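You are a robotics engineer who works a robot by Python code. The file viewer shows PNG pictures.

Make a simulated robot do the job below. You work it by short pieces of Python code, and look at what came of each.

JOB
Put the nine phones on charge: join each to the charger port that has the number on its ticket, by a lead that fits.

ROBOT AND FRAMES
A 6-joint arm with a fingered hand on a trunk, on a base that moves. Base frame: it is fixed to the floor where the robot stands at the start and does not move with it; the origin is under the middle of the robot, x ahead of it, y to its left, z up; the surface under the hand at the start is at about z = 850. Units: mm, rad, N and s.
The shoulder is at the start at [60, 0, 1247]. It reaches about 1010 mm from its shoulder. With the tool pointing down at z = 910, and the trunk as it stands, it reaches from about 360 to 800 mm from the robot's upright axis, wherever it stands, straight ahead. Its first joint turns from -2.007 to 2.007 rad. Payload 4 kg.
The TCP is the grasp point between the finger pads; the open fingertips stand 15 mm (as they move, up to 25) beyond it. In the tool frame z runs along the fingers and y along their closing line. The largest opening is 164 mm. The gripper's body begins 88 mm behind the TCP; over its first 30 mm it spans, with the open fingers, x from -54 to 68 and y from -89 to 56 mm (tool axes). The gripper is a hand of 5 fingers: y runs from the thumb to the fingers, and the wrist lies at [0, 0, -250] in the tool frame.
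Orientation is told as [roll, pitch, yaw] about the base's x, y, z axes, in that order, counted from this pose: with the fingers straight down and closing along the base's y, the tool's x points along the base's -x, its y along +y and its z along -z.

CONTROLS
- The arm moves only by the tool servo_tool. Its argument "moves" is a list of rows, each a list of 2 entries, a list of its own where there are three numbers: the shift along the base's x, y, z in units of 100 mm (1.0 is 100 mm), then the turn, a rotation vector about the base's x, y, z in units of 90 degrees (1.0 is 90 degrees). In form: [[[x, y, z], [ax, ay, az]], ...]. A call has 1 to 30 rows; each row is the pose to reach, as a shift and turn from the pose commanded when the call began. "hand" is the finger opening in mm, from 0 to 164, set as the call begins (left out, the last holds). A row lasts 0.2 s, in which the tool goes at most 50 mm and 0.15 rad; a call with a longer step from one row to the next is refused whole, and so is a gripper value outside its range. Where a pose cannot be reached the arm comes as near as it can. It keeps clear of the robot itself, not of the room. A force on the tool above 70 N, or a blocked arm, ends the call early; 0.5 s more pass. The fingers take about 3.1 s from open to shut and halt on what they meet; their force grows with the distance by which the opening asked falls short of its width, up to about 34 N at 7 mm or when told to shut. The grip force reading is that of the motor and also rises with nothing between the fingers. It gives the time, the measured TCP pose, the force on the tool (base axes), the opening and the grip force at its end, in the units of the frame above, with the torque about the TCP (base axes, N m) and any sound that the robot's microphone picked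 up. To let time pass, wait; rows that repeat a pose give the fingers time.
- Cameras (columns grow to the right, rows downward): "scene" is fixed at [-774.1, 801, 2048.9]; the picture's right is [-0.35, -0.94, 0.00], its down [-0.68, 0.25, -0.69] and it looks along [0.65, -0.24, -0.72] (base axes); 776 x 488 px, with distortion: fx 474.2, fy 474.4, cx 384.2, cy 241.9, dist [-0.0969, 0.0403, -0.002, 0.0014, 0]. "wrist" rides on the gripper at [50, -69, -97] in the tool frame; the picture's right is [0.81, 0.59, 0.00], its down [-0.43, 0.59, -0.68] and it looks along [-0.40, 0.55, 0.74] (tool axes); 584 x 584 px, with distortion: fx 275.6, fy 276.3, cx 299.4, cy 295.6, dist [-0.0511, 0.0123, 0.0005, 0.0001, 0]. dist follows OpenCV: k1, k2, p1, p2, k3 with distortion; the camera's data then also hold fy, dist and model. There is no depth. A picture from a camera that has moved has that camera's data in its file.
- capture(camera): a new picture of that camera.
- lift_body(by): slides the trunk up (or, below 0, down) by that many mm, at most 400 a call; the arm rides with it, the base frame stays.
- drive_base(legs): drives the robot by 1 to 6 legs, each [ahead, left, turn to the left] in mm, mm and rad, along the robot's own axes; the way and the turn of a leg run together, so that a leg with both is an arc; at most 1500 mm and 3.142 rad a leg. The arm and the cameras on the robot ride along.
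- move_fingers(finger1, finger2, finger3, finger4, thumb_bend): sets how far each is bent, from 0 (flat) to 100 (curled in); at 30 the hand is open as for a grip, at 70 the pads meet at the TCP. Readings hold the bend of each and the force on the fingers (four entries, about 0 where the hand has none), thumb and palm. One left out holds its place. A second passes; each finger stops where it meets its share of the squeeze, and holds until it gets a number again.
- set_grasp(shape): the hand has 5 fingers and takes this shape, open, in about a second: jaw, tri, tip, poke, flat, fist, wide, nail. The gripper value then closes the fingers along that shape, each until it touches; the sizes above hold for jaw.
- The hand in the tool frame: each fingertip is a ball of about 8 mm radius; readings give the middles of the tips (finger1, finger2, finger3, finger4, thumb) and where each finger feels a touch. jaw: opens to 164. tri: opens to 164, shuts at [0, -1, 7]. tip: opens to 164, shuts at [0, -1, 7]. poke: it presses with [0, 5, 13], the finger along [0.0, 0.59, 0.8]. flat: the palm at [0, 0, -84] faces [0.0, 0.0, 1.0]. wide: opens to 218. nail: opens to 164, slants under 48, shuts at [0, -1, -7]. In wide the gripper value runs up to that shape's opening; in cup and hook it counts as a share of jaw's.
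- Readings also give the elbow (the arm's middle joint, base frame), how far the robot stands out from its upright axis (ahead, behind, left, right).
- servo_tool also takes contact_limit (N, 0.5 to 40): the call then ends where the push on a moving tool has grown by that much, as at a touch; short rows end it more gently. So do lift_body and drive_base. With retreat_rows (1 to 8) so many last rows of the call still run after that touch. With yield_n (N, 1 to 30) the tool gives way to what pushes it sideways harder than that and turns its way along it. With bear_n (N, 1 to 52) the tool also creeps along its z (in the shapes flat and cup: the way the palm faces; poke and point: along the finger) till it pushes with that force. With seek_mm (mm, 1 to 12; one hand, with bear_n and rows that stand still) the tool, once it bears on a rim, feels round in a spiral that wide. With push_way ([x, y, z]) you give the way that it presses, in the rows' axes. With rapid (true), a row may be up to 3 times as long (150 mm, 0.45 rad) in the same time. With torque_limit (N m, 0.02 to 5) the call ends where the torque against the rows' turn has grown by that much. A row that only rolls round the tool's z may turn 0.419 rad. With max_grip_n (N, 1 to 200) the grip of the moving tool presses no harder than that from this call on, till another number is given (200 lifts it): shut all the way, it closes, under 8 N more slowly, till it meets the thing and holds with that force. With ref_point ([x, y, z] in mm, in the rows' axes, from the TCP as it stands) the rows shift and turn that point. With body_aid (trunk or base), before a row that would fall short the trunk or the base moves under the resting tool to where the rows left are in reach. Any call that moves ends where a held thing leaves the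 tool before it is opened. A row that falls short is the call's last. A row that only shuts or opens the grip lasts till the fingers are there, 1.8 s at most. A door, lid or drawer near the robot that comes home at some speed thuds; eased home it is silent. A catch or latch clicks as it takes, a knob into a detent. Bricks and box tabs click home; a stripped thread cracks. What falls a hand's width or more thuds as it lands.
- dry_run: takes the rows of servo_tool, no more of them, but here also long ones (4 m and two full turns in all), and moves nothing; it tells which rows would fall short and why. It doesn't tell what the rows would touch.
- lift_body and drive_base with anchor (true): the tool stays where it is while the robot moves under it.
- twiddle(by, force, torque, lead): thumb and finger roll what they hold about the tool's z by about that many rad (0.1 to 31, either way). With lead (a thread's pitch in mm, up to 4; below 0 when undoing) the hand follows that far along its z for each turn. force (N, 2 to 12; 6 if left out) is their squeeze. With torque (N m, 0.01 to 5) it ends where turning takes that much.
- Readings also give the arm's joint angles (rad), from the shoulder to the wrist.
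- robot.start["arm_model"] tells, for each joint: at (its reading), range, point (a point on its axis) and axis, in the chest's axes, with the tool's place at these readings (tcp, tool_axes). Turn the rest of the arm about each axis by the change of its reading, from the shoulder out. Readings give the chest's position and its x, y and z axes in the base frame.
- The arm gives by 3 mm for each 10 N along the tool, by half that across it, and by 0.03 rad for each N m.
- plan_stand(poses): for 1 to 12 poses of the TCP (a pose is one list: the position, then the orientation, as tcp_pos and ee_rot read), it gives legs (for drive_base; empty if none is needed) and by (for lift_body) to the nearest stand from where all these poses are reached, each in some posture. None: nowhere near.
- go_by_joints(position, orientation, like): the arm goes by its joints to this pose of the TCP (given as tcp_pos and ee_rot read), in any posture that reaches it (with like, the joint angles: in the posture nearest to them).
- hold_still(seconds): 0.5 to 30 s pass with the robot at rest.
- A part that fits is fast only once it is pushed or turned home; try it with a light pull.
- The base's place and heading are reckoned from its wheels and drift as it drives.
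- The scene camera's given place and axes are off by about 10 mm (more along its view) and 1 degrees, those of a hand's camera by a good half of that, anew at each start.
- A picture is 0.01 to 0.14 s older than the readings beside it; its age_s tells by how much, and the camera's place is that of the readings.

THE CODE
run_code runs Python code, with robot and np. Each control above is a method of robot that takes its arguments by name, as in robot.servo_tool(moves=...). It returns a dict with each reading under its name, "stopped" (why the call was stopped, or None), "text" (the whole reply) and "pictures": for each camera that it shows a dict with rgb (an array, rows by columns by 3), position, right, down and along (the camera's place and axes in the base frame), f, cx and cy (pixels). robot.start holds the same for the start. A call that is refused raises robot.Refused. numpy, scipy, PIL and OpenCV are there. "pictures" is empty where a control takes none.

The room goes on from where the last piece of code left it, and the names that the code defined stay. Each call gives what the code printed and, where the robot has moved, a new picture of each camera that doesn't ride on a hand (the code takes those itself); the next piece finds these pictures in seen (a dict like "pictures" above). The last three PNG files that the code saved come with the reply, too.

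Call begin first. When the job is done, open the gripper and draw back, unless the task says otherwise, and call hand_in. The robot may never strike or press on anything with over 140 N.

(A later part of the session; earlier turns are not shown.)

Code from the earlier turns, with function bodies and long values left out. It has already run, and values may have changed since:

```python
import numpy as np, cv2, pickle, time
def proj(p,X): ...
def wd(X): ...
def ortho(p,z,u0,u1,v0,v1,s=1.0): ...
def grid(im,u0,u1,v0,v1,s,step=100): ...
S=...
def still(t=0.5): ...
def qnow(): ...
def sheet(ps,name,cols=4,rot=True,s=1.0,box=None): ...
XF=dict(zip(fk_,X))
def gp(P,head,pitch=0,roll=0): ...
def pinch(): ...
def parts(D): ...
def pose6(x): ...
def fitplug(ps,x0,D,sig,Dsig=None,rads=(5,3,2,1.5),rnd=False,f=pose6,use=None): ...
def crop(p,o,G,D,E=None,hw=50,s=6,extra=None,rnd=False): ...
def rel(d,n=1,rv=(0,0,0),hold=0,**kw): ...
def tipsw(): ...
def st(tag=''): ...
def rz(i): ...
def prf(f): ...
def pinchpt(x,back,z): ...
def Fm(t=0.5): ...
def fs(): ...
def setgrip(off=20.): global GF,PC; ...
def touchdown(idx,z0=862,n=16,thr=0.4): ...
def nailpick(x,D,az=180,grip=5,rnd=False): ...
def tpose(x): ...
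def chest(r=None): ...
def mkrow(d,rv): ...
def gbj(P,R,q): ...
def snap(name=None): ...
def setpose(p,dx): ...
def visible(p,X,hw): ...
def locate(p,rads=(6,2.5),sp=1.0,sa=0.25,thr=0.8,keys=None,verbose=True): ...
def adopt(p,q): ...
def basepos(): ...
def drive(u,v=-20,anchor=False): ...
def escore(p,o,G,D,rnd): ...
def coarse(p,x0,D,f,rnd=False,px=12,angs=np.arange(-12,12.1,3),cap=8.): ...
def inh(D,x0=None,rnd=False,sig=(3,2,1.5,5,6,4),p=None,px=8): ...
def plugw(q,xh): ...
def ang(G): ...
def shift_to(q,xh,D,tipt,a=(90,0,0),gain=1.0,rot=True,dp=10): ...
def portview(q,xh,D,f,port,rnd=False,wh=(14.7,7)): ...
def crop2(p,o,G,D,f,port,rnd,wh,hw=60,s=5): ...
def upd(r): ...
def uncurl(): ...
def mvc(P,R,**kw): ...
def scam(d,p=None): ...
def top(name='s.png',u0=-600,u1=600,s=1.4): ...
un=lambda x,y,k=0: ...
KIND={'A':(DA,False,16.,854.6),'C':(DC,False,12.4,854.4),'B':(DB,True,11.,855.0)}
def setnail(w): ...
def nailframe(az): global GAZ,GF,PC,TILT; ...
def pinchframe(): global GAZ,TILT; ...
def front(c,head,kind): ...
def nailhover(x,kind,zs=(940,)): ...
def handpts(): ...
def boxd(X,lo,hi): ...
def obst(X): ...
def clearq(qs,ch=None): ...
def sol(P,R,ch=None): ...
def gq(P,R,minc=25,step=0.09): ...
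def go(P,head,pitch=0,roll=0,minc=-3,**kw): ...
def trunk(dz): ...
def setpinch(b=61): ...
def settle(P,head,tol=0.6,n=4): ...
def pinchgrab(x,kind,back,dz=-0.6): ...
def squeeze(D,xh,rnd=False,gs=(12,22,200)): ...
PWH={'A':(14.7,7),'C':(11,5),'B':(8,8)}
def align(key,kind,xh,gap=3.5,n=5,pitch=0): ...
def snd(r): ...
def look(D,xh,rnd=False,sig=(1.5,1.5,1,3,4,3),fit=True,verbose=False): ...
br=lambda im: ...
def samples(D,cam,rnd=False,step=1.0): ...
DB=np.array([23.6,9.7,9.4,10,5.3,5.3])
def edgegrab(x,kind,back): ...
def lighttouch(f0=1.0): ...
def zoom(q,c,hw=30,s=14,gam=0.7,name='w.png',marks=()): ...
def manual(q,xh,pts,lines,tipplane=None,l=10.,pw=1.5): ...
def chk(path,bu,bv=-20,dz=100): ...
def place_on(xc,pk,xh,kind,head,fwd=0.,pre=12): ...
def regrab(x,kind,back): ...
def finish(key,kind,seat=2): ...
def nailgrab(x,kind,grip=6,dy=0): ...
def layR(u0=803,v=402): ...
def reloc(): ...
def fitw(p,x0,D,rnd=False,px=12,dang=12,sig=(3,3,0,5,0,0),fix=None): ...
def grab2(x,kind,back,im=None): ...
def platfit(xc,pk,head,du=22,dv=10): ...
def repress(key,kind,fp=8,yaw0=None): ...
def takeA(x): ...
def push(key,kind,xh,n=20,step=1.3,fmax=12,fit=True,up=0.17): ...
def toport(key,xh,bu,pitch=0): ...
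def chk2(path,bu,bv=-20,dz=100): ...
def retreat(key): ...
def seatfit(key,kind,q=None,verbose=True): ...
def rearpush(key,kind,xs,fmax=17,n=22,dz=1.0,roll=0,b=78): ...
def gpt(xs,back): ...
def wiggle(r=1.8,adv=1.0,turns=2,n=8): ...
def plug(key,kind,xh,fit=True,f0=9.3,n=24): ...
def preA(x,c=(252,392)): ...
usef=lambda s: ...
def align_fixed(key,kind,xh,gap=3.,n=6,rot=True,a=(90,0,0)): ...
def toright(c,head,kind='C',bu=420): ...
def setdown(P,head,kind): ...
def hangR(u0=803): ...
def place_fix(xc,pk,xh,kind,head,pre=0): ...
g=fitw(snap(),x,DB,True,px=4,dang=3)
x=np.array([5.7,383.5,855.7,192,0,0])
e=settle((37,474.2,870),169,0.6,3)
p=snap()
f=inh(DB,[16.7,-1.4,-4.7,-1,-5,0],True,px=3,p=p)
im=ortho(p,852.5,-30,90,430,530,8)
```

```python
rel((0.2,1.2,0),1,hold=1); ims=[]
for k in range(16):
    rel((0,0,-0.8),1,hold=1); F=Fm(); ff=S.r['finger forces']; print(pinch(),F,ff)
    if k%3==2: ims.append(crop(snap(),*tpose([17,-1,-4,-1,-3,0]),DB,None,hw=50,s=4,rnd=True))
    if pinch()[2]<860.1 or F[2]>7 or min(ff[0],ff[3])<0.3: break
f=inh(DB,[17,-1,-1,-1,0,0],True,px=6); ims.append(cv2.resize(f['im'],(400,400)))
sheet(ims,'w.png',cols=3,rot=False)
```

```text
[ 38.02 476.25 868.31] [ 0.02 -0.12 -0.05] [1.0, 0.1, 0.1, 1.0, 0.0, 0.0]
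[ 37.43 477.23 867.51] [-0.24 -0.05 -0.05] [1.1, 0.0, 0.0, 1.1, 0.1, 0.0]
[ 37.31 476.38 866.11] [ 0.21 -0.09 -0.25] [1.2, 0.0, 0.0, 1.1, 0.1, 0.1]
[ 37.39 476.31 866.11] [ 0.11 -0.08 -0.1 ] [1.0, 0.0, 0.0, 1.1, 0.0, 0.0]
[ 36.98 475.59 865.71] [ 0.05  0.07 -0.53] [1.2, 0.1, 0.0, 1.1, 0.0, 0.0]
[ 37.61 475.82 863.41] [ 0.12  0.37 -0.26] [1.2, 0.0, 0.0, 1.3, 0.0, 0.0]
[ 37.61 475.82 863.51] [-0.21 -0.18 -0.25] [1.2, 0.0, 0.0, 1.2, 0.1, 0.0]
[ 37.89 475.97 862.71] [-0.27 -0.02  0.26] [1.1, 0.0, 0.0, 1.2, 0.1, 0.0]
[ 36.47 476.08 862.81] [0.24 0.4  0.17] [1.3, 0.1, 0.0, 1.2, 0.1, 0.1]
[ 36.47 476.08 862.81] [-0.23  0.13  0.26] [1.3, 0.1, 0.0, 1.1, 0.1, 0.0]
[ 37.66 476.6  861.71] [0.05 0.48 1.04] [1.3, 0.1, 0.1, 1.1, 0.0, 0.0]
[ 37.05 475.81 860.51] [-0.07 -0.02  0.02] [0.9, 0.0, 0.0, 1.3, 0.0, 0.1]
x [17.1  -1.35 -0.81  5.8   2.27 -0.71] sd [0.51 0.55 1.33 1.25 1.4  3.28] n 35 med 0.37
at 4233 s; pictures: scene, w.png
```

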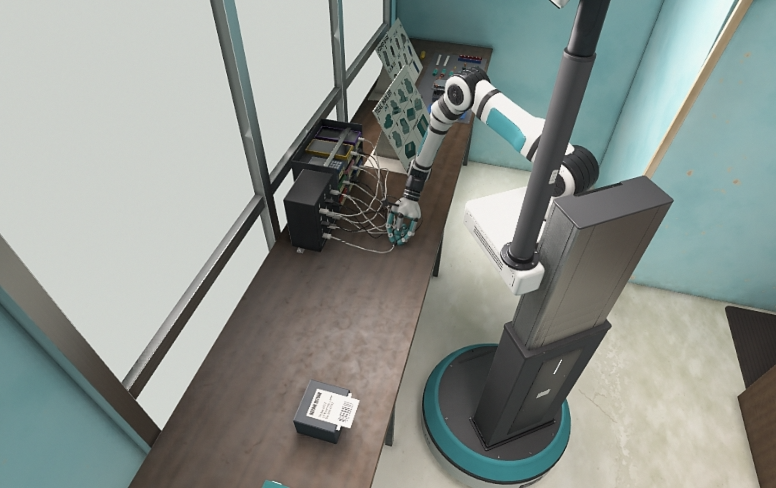

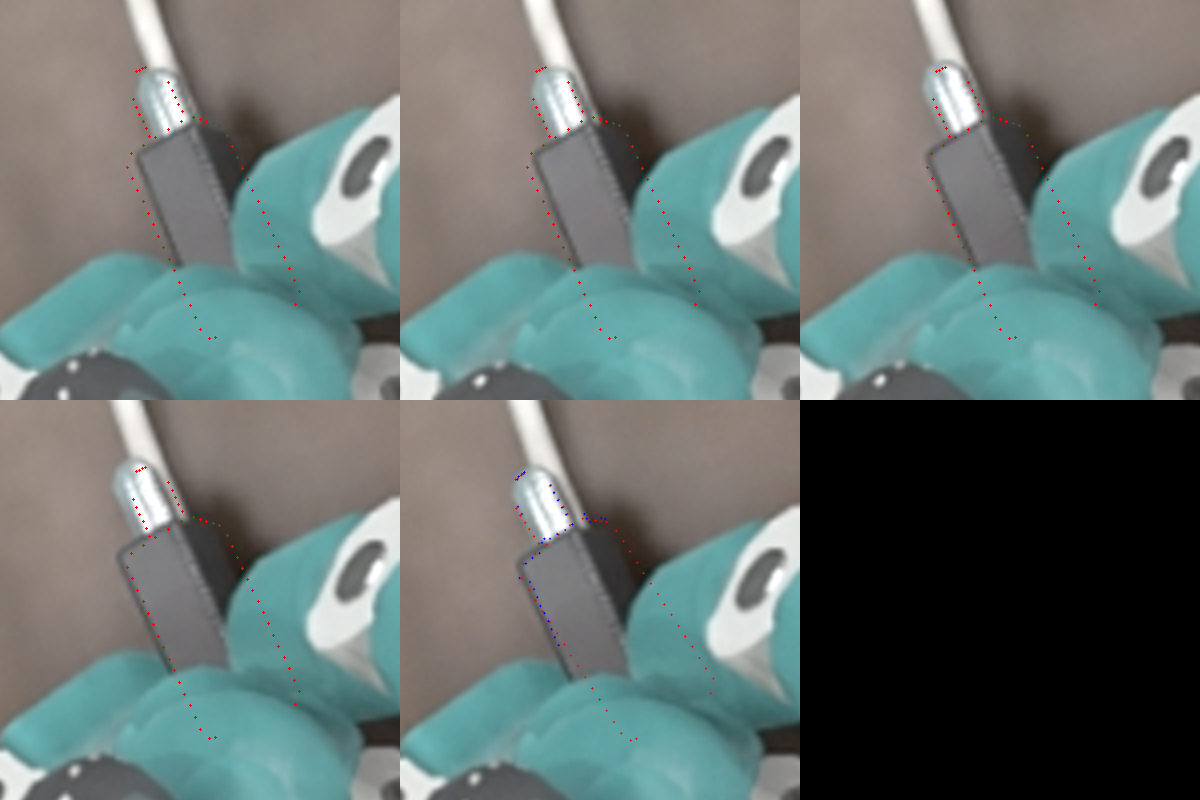

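```python
for k in range(3):
    rel((0,0,-0.5),1,hold=1); F=Fm(); ff=S.r['finger forces']; print(pinch(),F,ff)
    if F[2]>2 or pinch()[2]<859.3: break
rel((0,0,12),4,hold=1); still(); p=snap(); f0=inh(DB,[17,-1,-1,0,0,0],True,px=5); print(S.r['finger forces'],S.r.get('touch'))
f=squeeze(DB,f0['x'],True)
sheet([cv2.resize(i,(600,600)) for i in (f0['im'],f['im'])],'w.png',cols=2,rot=False)
```

```text
[ 38.16 476.54 859.61] [ 0.22 -0.71  2.22] [1.6, 0.0, 0.0, 2.9, 0.0, 0.0]
x [17.18  0.49 -2.09  2.54 -1.55  6.64] sd [0.47 0.52 1.29 0.75 1.18 1.49] n 45 med 0.21
[1.1, 0.0, 0.0, 1.6, 0.0, 0.0] [[4.0, -3.4, 5.0], None, None, [-6.2, -4.1, 1.7], None]
[9.5, 0.1, 0.0, 9.6, 0.0, 0.0] [8.44 3.16 3.5 ] [ 8.65 -1.86  5.1 ] [[3.6, 0.1, 3.9], None, None, [-5.5, 0.7, 5.0], None]
x [15.04 -1.7  -2.49 -1.09 -2.59  6.52] sd [0.46 0.51 1.32 0.78 1.27 1.58] n 45 med 0.16
at 4243 s; pictures: scene, w.png
```

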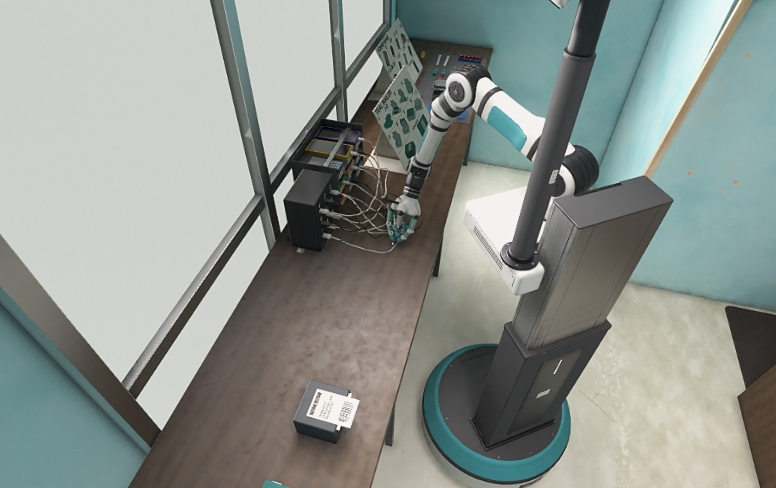

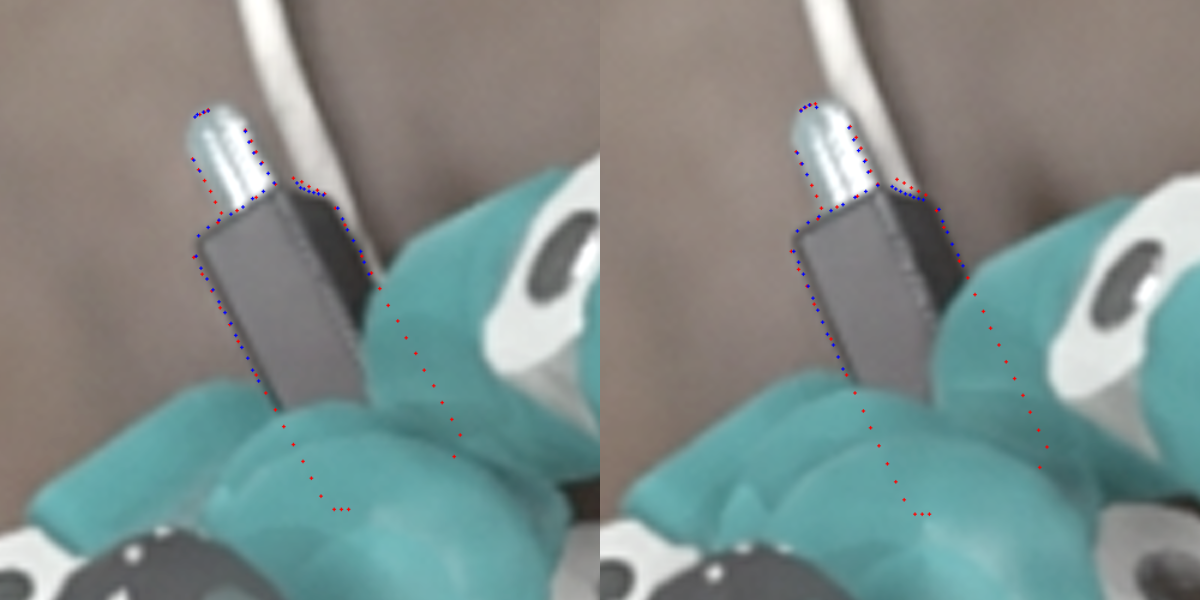

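```python
go((35,440,960),172,dp=12); still(); p=snap(); ims=[]
for x0,sig in (([15,-1.7,-1.7,-1,-1,3],(2,1,1,3,4,4)),([15,-1.7,-1.2,-1,-1,2],(2,1,0.2,3,3,2))):
    f=fitplug([p],x0,DB,sig,f=tpose,rnd=True,rads=(2.5,2,1.5)); prf(f); ims.append(crop(p,*tpose(f['x']),DB,f['E'][0],hw=45,s=7,rnd=True))
go((60,455,1040),160,dp=12); go((115,485,1095),128,dp=12); go((170,560,1100),95,dp=12); go((173.6,620,1060),90,dp=12); reloc(); print(Fm(),qnow())
go((173.6,660,1036),90); reloc(); print(Fm(),S.r['finger forces'],XF['F6']); p=snap()
for x0,sig in (([15,-1.7,-1.7,-1,-1,3],(2,1,1,3,4,4)),([15,-1.7,-1.2,-1,-1,2],(2,1,0.2,3,3,2))):
    f=fitplug([p],x0,DB,sig,f=tpose,rnd=True,rads=(2.5,2,1.5)); prf(f); ims.append(crop(p,*tpose(f['x']),DB,f['E'][0],hw=45,s=7,rnd=True))
sheet(ims,'w.png',cols=2,rot=False)
```

```text
x [14.92 -1.75 -2.01 -0.67 -2.37  7.17] sd [0.31 0.34 0.89 0.69 1.12 1.28] n 45 med 0.14
x [14.7  -2.02 -1.25 -0.46 -2.24  5.95] sd [0.11 0.1  0.2  0.7  1.02 1.16] n 44 med 0.21
loc ['D1', 'D2', 'D3', 'D6', 'D8', 'D9', 'F6', 'T6'] d [ 0.36 -0.32  0.62] [-0.2  -0.08 -0.01] res 0.4
frame corr [16.87 -4.75  0.  ] 10.38
[ 0.22 -0.34 -0.25] [-0.41  0.72  1.89  1.83  0.34  0.87]
loc ['D1', 'D2', 'D3', 'D6', 'D8', 'D9', 'F6', 'T6', 'T3'] d [ 0.47 -0.08  0.27] [-0.18 -0.19 -0.  ] res 1.7
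frame corr [17.32 -4.83  0.  ] 10.38
[ 0.26  0.13 -0.06] [9.6, 0.0, 0.1, 9.5, 0.0, 0.1] [ 173.65  713.81 1032.88]
x [14.81 -1.97 -1.66 -1.18  1.97  3.44] sd [0.32 0.36 0.89 1.13 1.36 2.62] n 42 med 0.30
x [14.64 -2.16 -1.2  -0.73  1.68  2.35] sd [0.12 0.12 0.2  1.07 1.27 1.72] n 39 med 0.26
at 4256 s; pictures: scene, w.png
```

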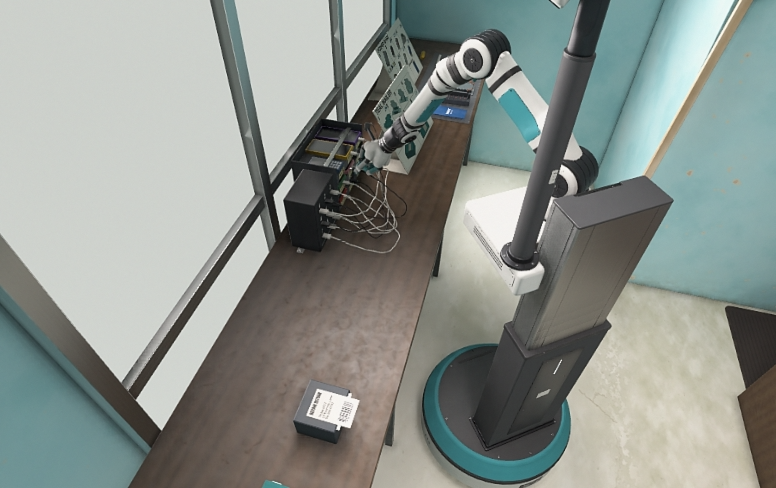

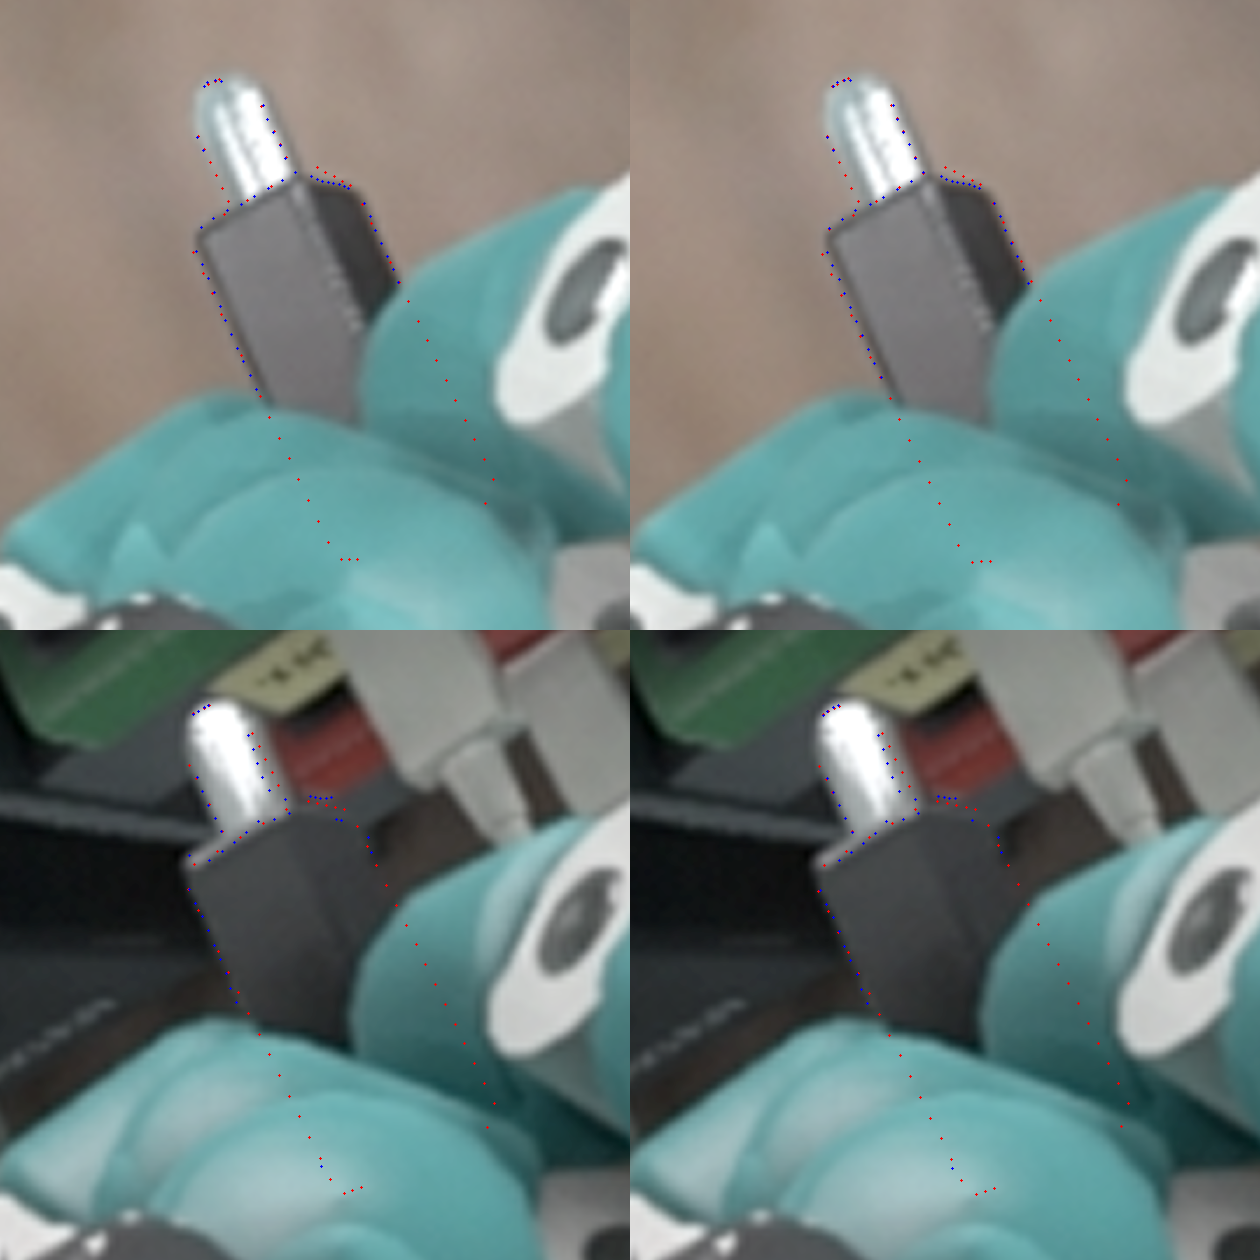

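```python
xh=np.array([14.85,-2.1,-1.7,-1.5,1,2])
q=align_fixed('F6','B',xh,a=(90,0,0)); print(qnow(),clearq([qnow()]))
sheet([cv2.resize(crop2(q,*plugw(q,xh),DB,None,XF['F6'],True,PWH['B'],hw=45,s=5),(800,800),interpolation=cv2.INTER_CUBIC)],'w.png',cols=1,rot=False)
```

```text
tip [ 176.    683.59 1035.53] ang [88.  1.  2.] xh [14.8 -2.1 -1.7 -1.5  1.   2. ] nf 9 n None F [-0.1  0.2  0.2] ff 9.5 9.5 0.1
tip [ 173.92  701.97 1032.47] ang [90. -0.  0.] xh [14.8 -2.1 -1.7 -1.5  1.   2. ] nf 8 n None F [ 0.4 -0.2 -0.1] ff 9.6 9.4 0.1
tip [ 173.07  710.81 1032.52] ang [90. -0. -0.] xh [14.8 -2.1 -1.7 -1.5  1.   2. ] nf 7 n None F [-0.1 -0.1 -0.5] ff 9.5 9.5 0.1
tip [ 173.06  710.81 1032.43] ang [90. -0. -0.] xh [14.8 -2.1 -1.7 -1.5  1.   2. ] nf 6 n None F [-0.1 -0.3 -0.4] ff 9.6 9.6 0.1
tip [ 173.81  710.6  1033.33] ang [90. -0. -0.] xh [14.8 -2.1 -1.7 -1.5  1.   2. ] nf 6 n None F [0.  0.2 0.2] ff 9.5 9.5 0.1
[-0.47  0.87  1.66  1.65  0.28  1.07] {'rack': 24.0, 'sign': 196.0, 'printer': 703.0, 'table': 175.0, 'window': 207.0}
at 4263 s; pictures: scene, w.png
```

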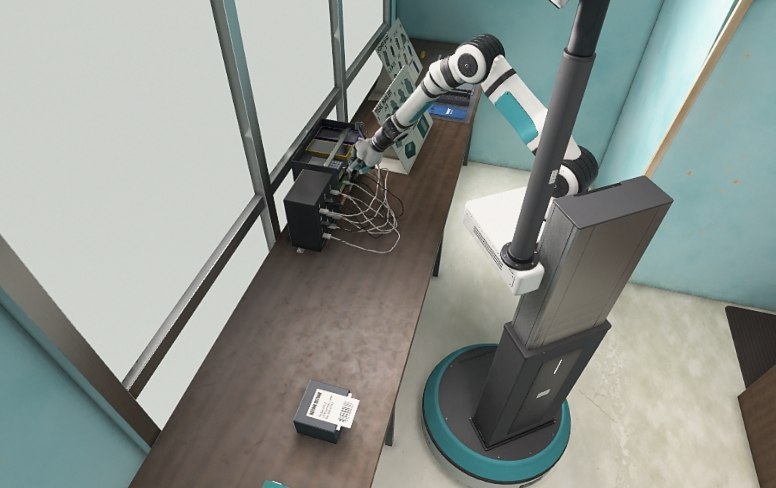

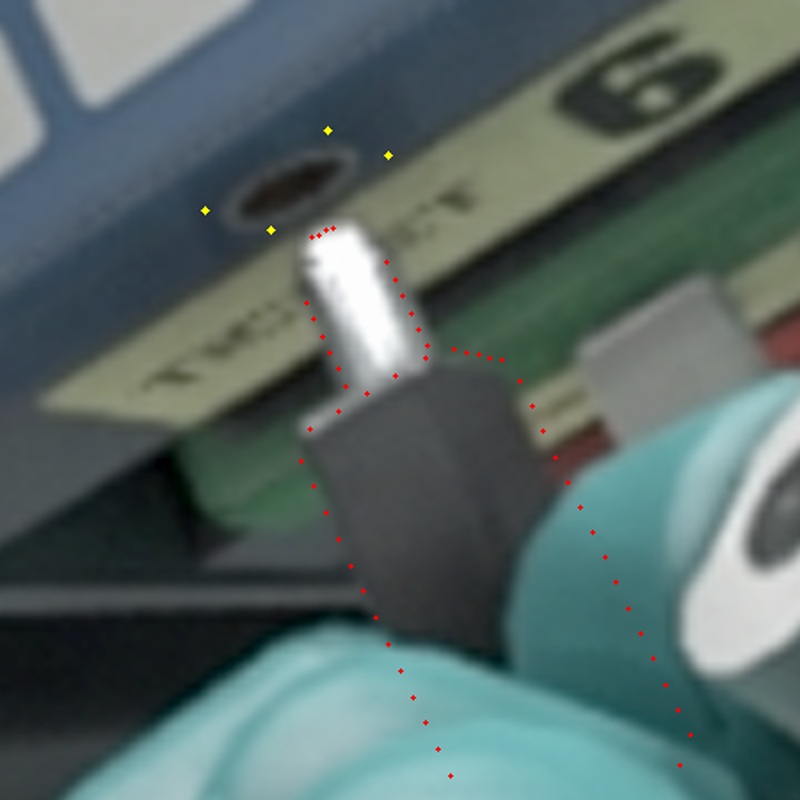

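```python
rel((-0.3,0,-0.3),1,hold=1)
_,outs=push('F6','B',xh,n=10,fmax=4,fit=False)
sheet(outs[-6:],'w.png',cols=3,rot=False)
```

```text
tip [ 173.31  711.25 1032.84] ang [90. -0. -0.] xh [14.8 -2.1 -1.7 -1.5  1.   2. ] nf 6 n None F [-0.1 -0.3  0.1] ff 9.4 9.5 0.1
tip [ 174.54  712.79 1032.87] ang [90.  0. -0.] xh [14.8 -2.1 -1.7 -1.5  1.   2. ] nf 3 n None F [0.1 0.  0. ] ff 9.6 9.5 0.1
tip [ 173.89  713.71 1033.49] ang [90. -0. -0.] xh [14.8 -2.1 -1.7 -1.5  1.   2. ] nf 4 n None F [0.2 0.2 0.3] ff 9.6 9.5 0.1
tip [ 173.63  714.59 1033.72] ang [90.  0. -0.] xh [14.8 -2.1 -1.7 -1.5  1.   2. ] nf 3 n None F [-0.3 -1.1 -0. ] ff 9.7 9.6 0.1
tip [ 173.92  715.6  1033.69] ang [90.  0. -0.] xh [14.8 -2.1 -1.7 -1.5  1.   2. ] nf 3 n None F [-0.4 -2.3  0.6] ff 9.9 9.7 0.0
tip [ 174.5   716.68 1033.76] ang [90.  0. -0.] xh [14.8 -2.1 -1.7 -1.5  1.   2. ] nf 3 n None F [-0.5 -3.2  0.5] ff 9.9 10.1 0.0
tip [ 174.08  717.58 1033.26] ang [90.  0. -0.] xh [14.8 -2.1 -1.7 -1.5  1.   2. ] nf 3 n None F [-0.8 -3.7  0.3] ff 10.1 10.1 0.1
tip [ 173.78  718.67 1033.95] ang [90. -0. -0.] xh [14.8 -2.1 -1.7 -1.5  1.   2. ] nf 3 n None F [-0.7 -4.5  0.3] ff 10.3 10.2 0.1
at 4273 s; pictures: scene, w.png
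```

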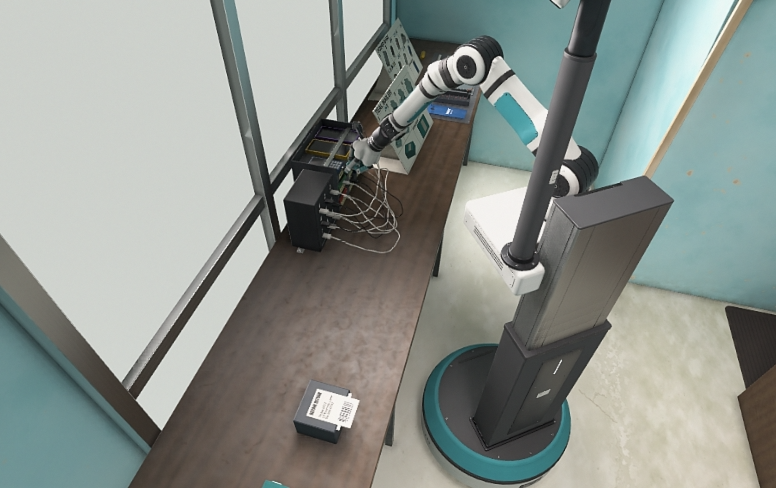

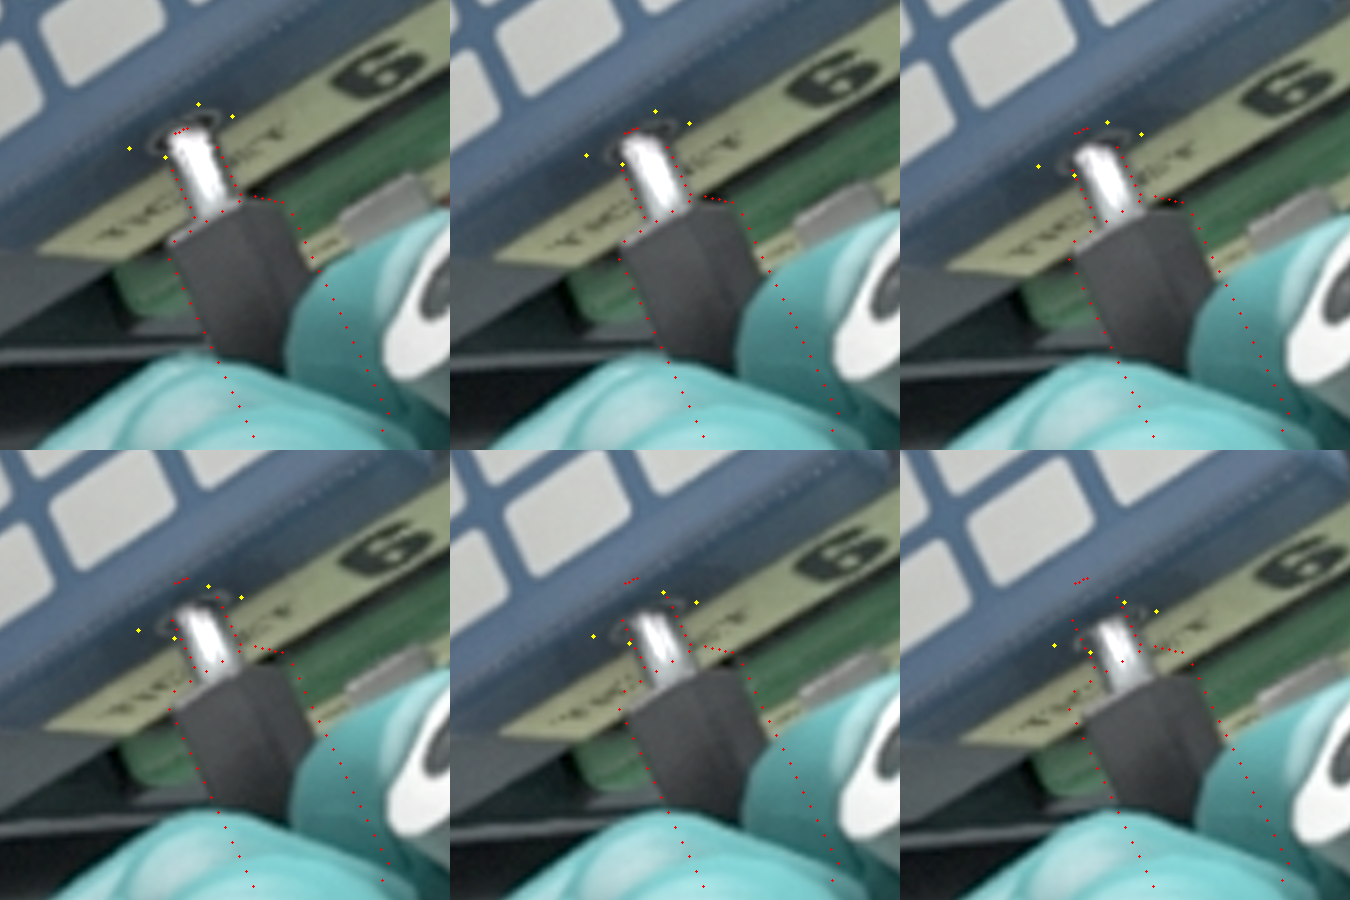

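```python
_=plug('F6','B',xh,fit=False)
```

```text
tip [ 173.27  719.55 1033.44] ang [90.  0. -0.] xh [14.8 -2.1 -1.7 -1.5  1.   2. ] nf 3 n None F [-1.  -4.9  0.3] ff 10.6 10.3 0.1
tip [ 173.15  720.33 1033.67] ang [90. -0. -0.] xh [14.8 -2.1 -1.7 -1.5  1.   2. ] nf 4 n None F [-1.  -6.   0.3] ff 10.6 10.4 0.1
tip [ 173.04  721.4  1034.49] ang [90. -0. -0.] xh [14.8 -2.1 -1.7 -1.5  1.   2. ] nf 4 n None F [-1.3 -7.4  0.6] ff 10.9 10.4 0.1
tip [ 173.24  722.47 1034.28] ang [90. -0. -0.] xh [14.8 -2.1 -1.7 -1.5  1.   2. ] nf 4 n None F [-2.  -8.5  0.4] ff 11.1 10.9 0.1
tip [ 173.57  722.91 1034.5 ] ang [90. -0. -0.] xh [14.8 -2.1 -1.7 -1.5  1.   2. ] nf 3 n None F [-1.6 -9.1  1. ] ff 11.4 10.9 0.1
tip [ 173.3   724.27 1034.94] ang [90. -0. -0.] xh [14.8 -2.1 -1.7 -1.5  1.   2. ] nf 4 n None F [-1.8 -9.8  1.3] ff 11.5 11.2 0.1
wiggle [-1.37 -7.47  0.54] [11.3, 0.1, 0.1, 11.3, 0.0, 0.0] False
   SOUND ['heard: snap']
wiggle [-1.47 -7.26  0.13] [11.4, 0.0, 0.0, 11.3, 0.0, 0.0] True
SNAP True
seat [-1.13 -8.84  0.59] [11.8, 0.0, 0.0, 11.2, 0.0, 0.1]
pull [ 0.18  1.97 -2.12] [9.9, 0.1, 0.0, 10.2, 0.0, 0.0]
before release [-0.17 -1.65 -0.31]
F6 seated [ 173.65  712.54 1032.9    89.65   -1.12    3.76] n 36 med 0.09 | all [(np.float64(713.7), 35, 0.11), (np.float64(712.6), 36, 0.09), (np.float64(712.5), 36, 0.09), (np.float64(710.4), 20, 0.13)]
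at 4306 s; pictures: scene, w2.png, s.png
```

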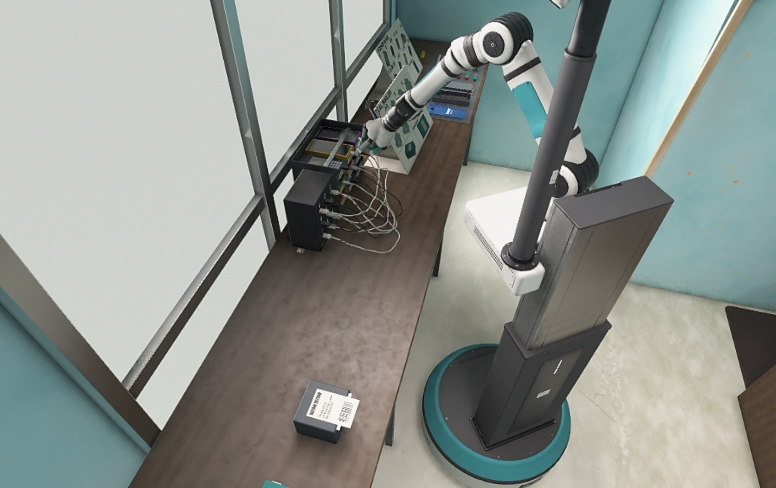

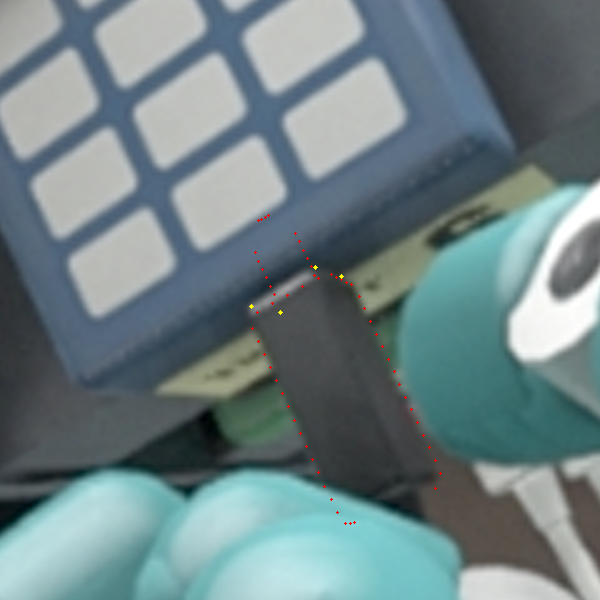

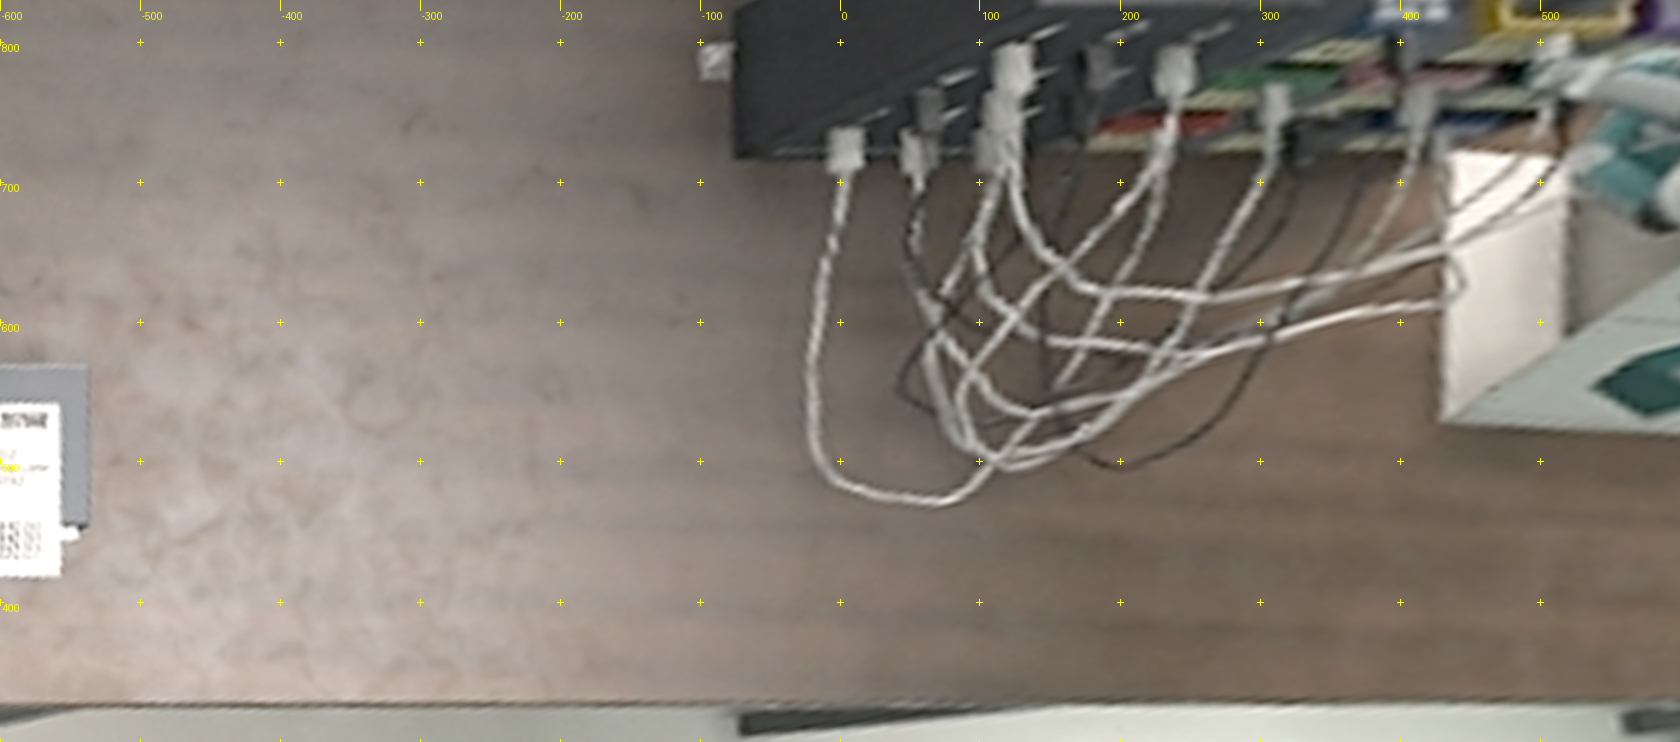

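```python
print(pinch()); views=[]
for u in (305,240,170,100,30,-30,-80):
    go((u,650,1085),90) ; still(); p=snap(); q,ob=locate(p,verbose=False); views.append((u,q,len(ob))); print(u,len(ob),Fm(),max(S.r['finger forces']))
sheet([v[1]['rgb'] for v in views[:6]],'w.png',cols=3,rot=False)
```

```text
[ 171.17  646.46 1121.39]
305 5 [0.2  0.05 0.31] 0.1
240 7 [-0.13  0.2  -0.24] 0.1
170 6 [-0.07 -0.24 -0.08] 0.1
100 6 [-0.16 -0.41 -0.2 ] 0.1
30 5 [-0.03  0.05  0.25] 0.1
-30 3 [-0.36  0.09  0.04] 0.1
Traceback (most recent call last):
  File "code273", line 3, in <module>
    go((u,650,1085),90) ; still(); p=snap(); q,ob=locate(p,verbose=False); views.append((u,q,len(ob))); print(u,len(ob),Fm(),max(S.r['finger forces']))
    ~~^^^^^^^^^^^^^^^^^
  File "code58", line 43, in go
    if ti=='no ik' or ti['margin']<0.03 or ti['step']>0.45: raise RuntimeError('path %s'%ti)
                                                            ^^^^^^^^^^^^^^^^^^^^^^^^^^^^^^^^
RuntimeError: path {'margin': -0.26, 'step': 0.13, 'end': array([-0.94,  0.6 ,  2.03,  3.13,  0.19,  0.01])}
at 4320 s; pictures: scene
```

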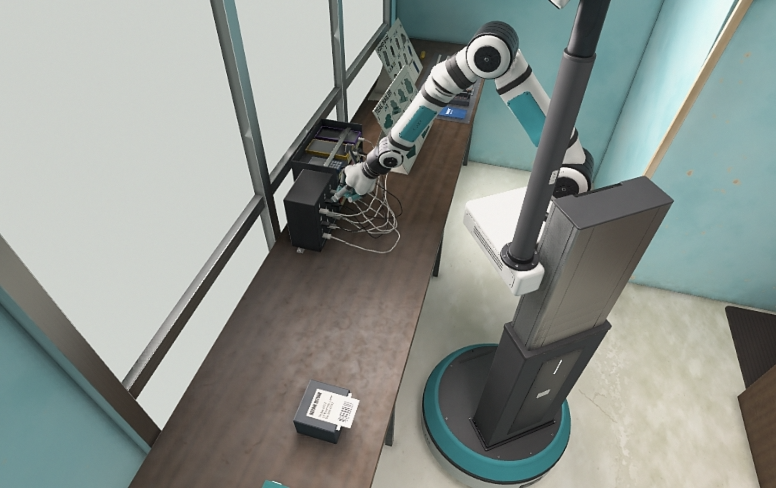

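```python
sheet([v[1]['rgb'] for v in views[:6]],'w.png',cols=3,rot=False)
```

```text
at 4320 s; pictures: w.png
```

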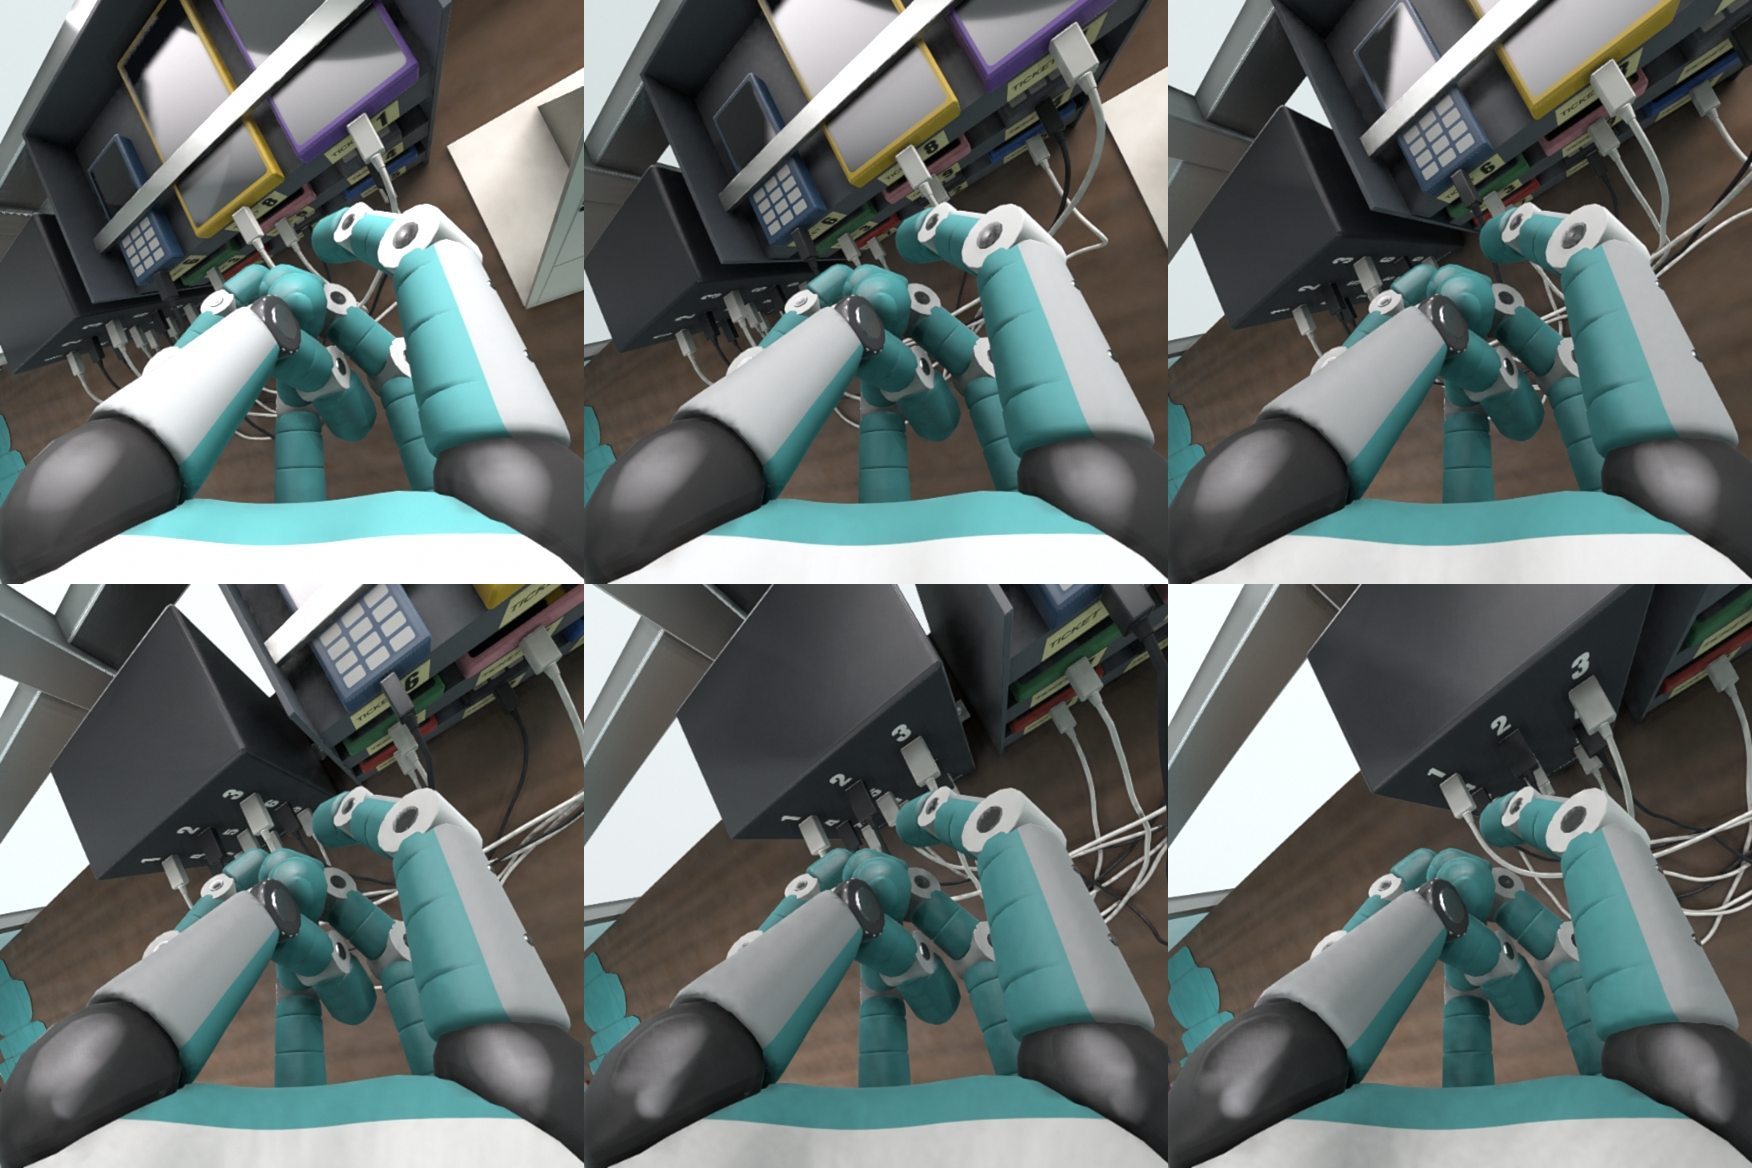

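```python
go((-30,570,1120),92); gq(*gp((-200,540,1100),55))
for P,h in (((-165,630,1010),55),((-150,650,945),50),((-125,640,1040),65)):
    go(P,h); still(); p=snap(); q,ob=locate(p,verbose=False); views.append((P,q,len(ob))); print(P,len(ob),Fm(),max(S.r['finger forces']))
sheet([v[1]['rgb'] for v in views[6:]],'s.png',cols=3,rot=False)
kinds={k:('A' if k[0]=='P' else ('B' if k in('F2','F6') else 'C')) for k in XF if len(k)==2 and k[0] in 'PF'}
def joint(key,vi,mm=24):
    q=views[vi][1]; c=proj(q,wd(XF[key]+[0,-8,0]))[0]; d=np.linalg.norm(wd(XF[key])-q['position']); hw=mm*276/d
    M=np.array([[150/hw,0,150-c[0]*150/hw],[0,150/hw,150-c[1]*150/hw]])
    im=cv2.warpAffine(q['rgb'],M,(300,300),flags=cv2.INTER_CUBIC); im=np.clip((im/255.)**0.7*265,0,255).astype(np.uint8)
    D=KIND[kinds[key]][0]; w,hh=D[1]/2,D[2]/2; v0=XF[key][1]
    for dv in (0,-D[0]):
        for su in (-1,1):
            pp=proj(q,wd([XF[key][0]+su*w,v0+dv,XF[key][2]+hh]))[0]; pp=M@np.r_[pp,1]; cv2.circle(im,(int(round(pp[0])),int(round(pp[1]))),2,(255,0,0),-1)
    cv2.putText(im,'%s v%d'%(key,vi),(5,20),0,0.6,(255,255,0),2); return im
sel=[('F1',1),('F2',3),('F3',4),('F4',1),('F5',2),('F6',3),('F7',4),('F8',2),('F9',3),('P1',5),('P2',5),('P3',5),('P4',6),('P5',8),('P6',5),('P7',7),('P8',7),('P9',7)]
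sheet([joint(*s) for s in sel],'w.png',cols=6,rot=False)
```

```text
(-165, 630, 1010) 1 [-0.45 -0.02  0.01] 0.1
(-150, 650, 945) 0 [-0.08 -0.06 -0.15] 0.1
(-125, 640, 1040) 0 [ 0.2  -0.16 -0.09] 0.1
at 4344 s; pictures: scene, s.png, w.png
```

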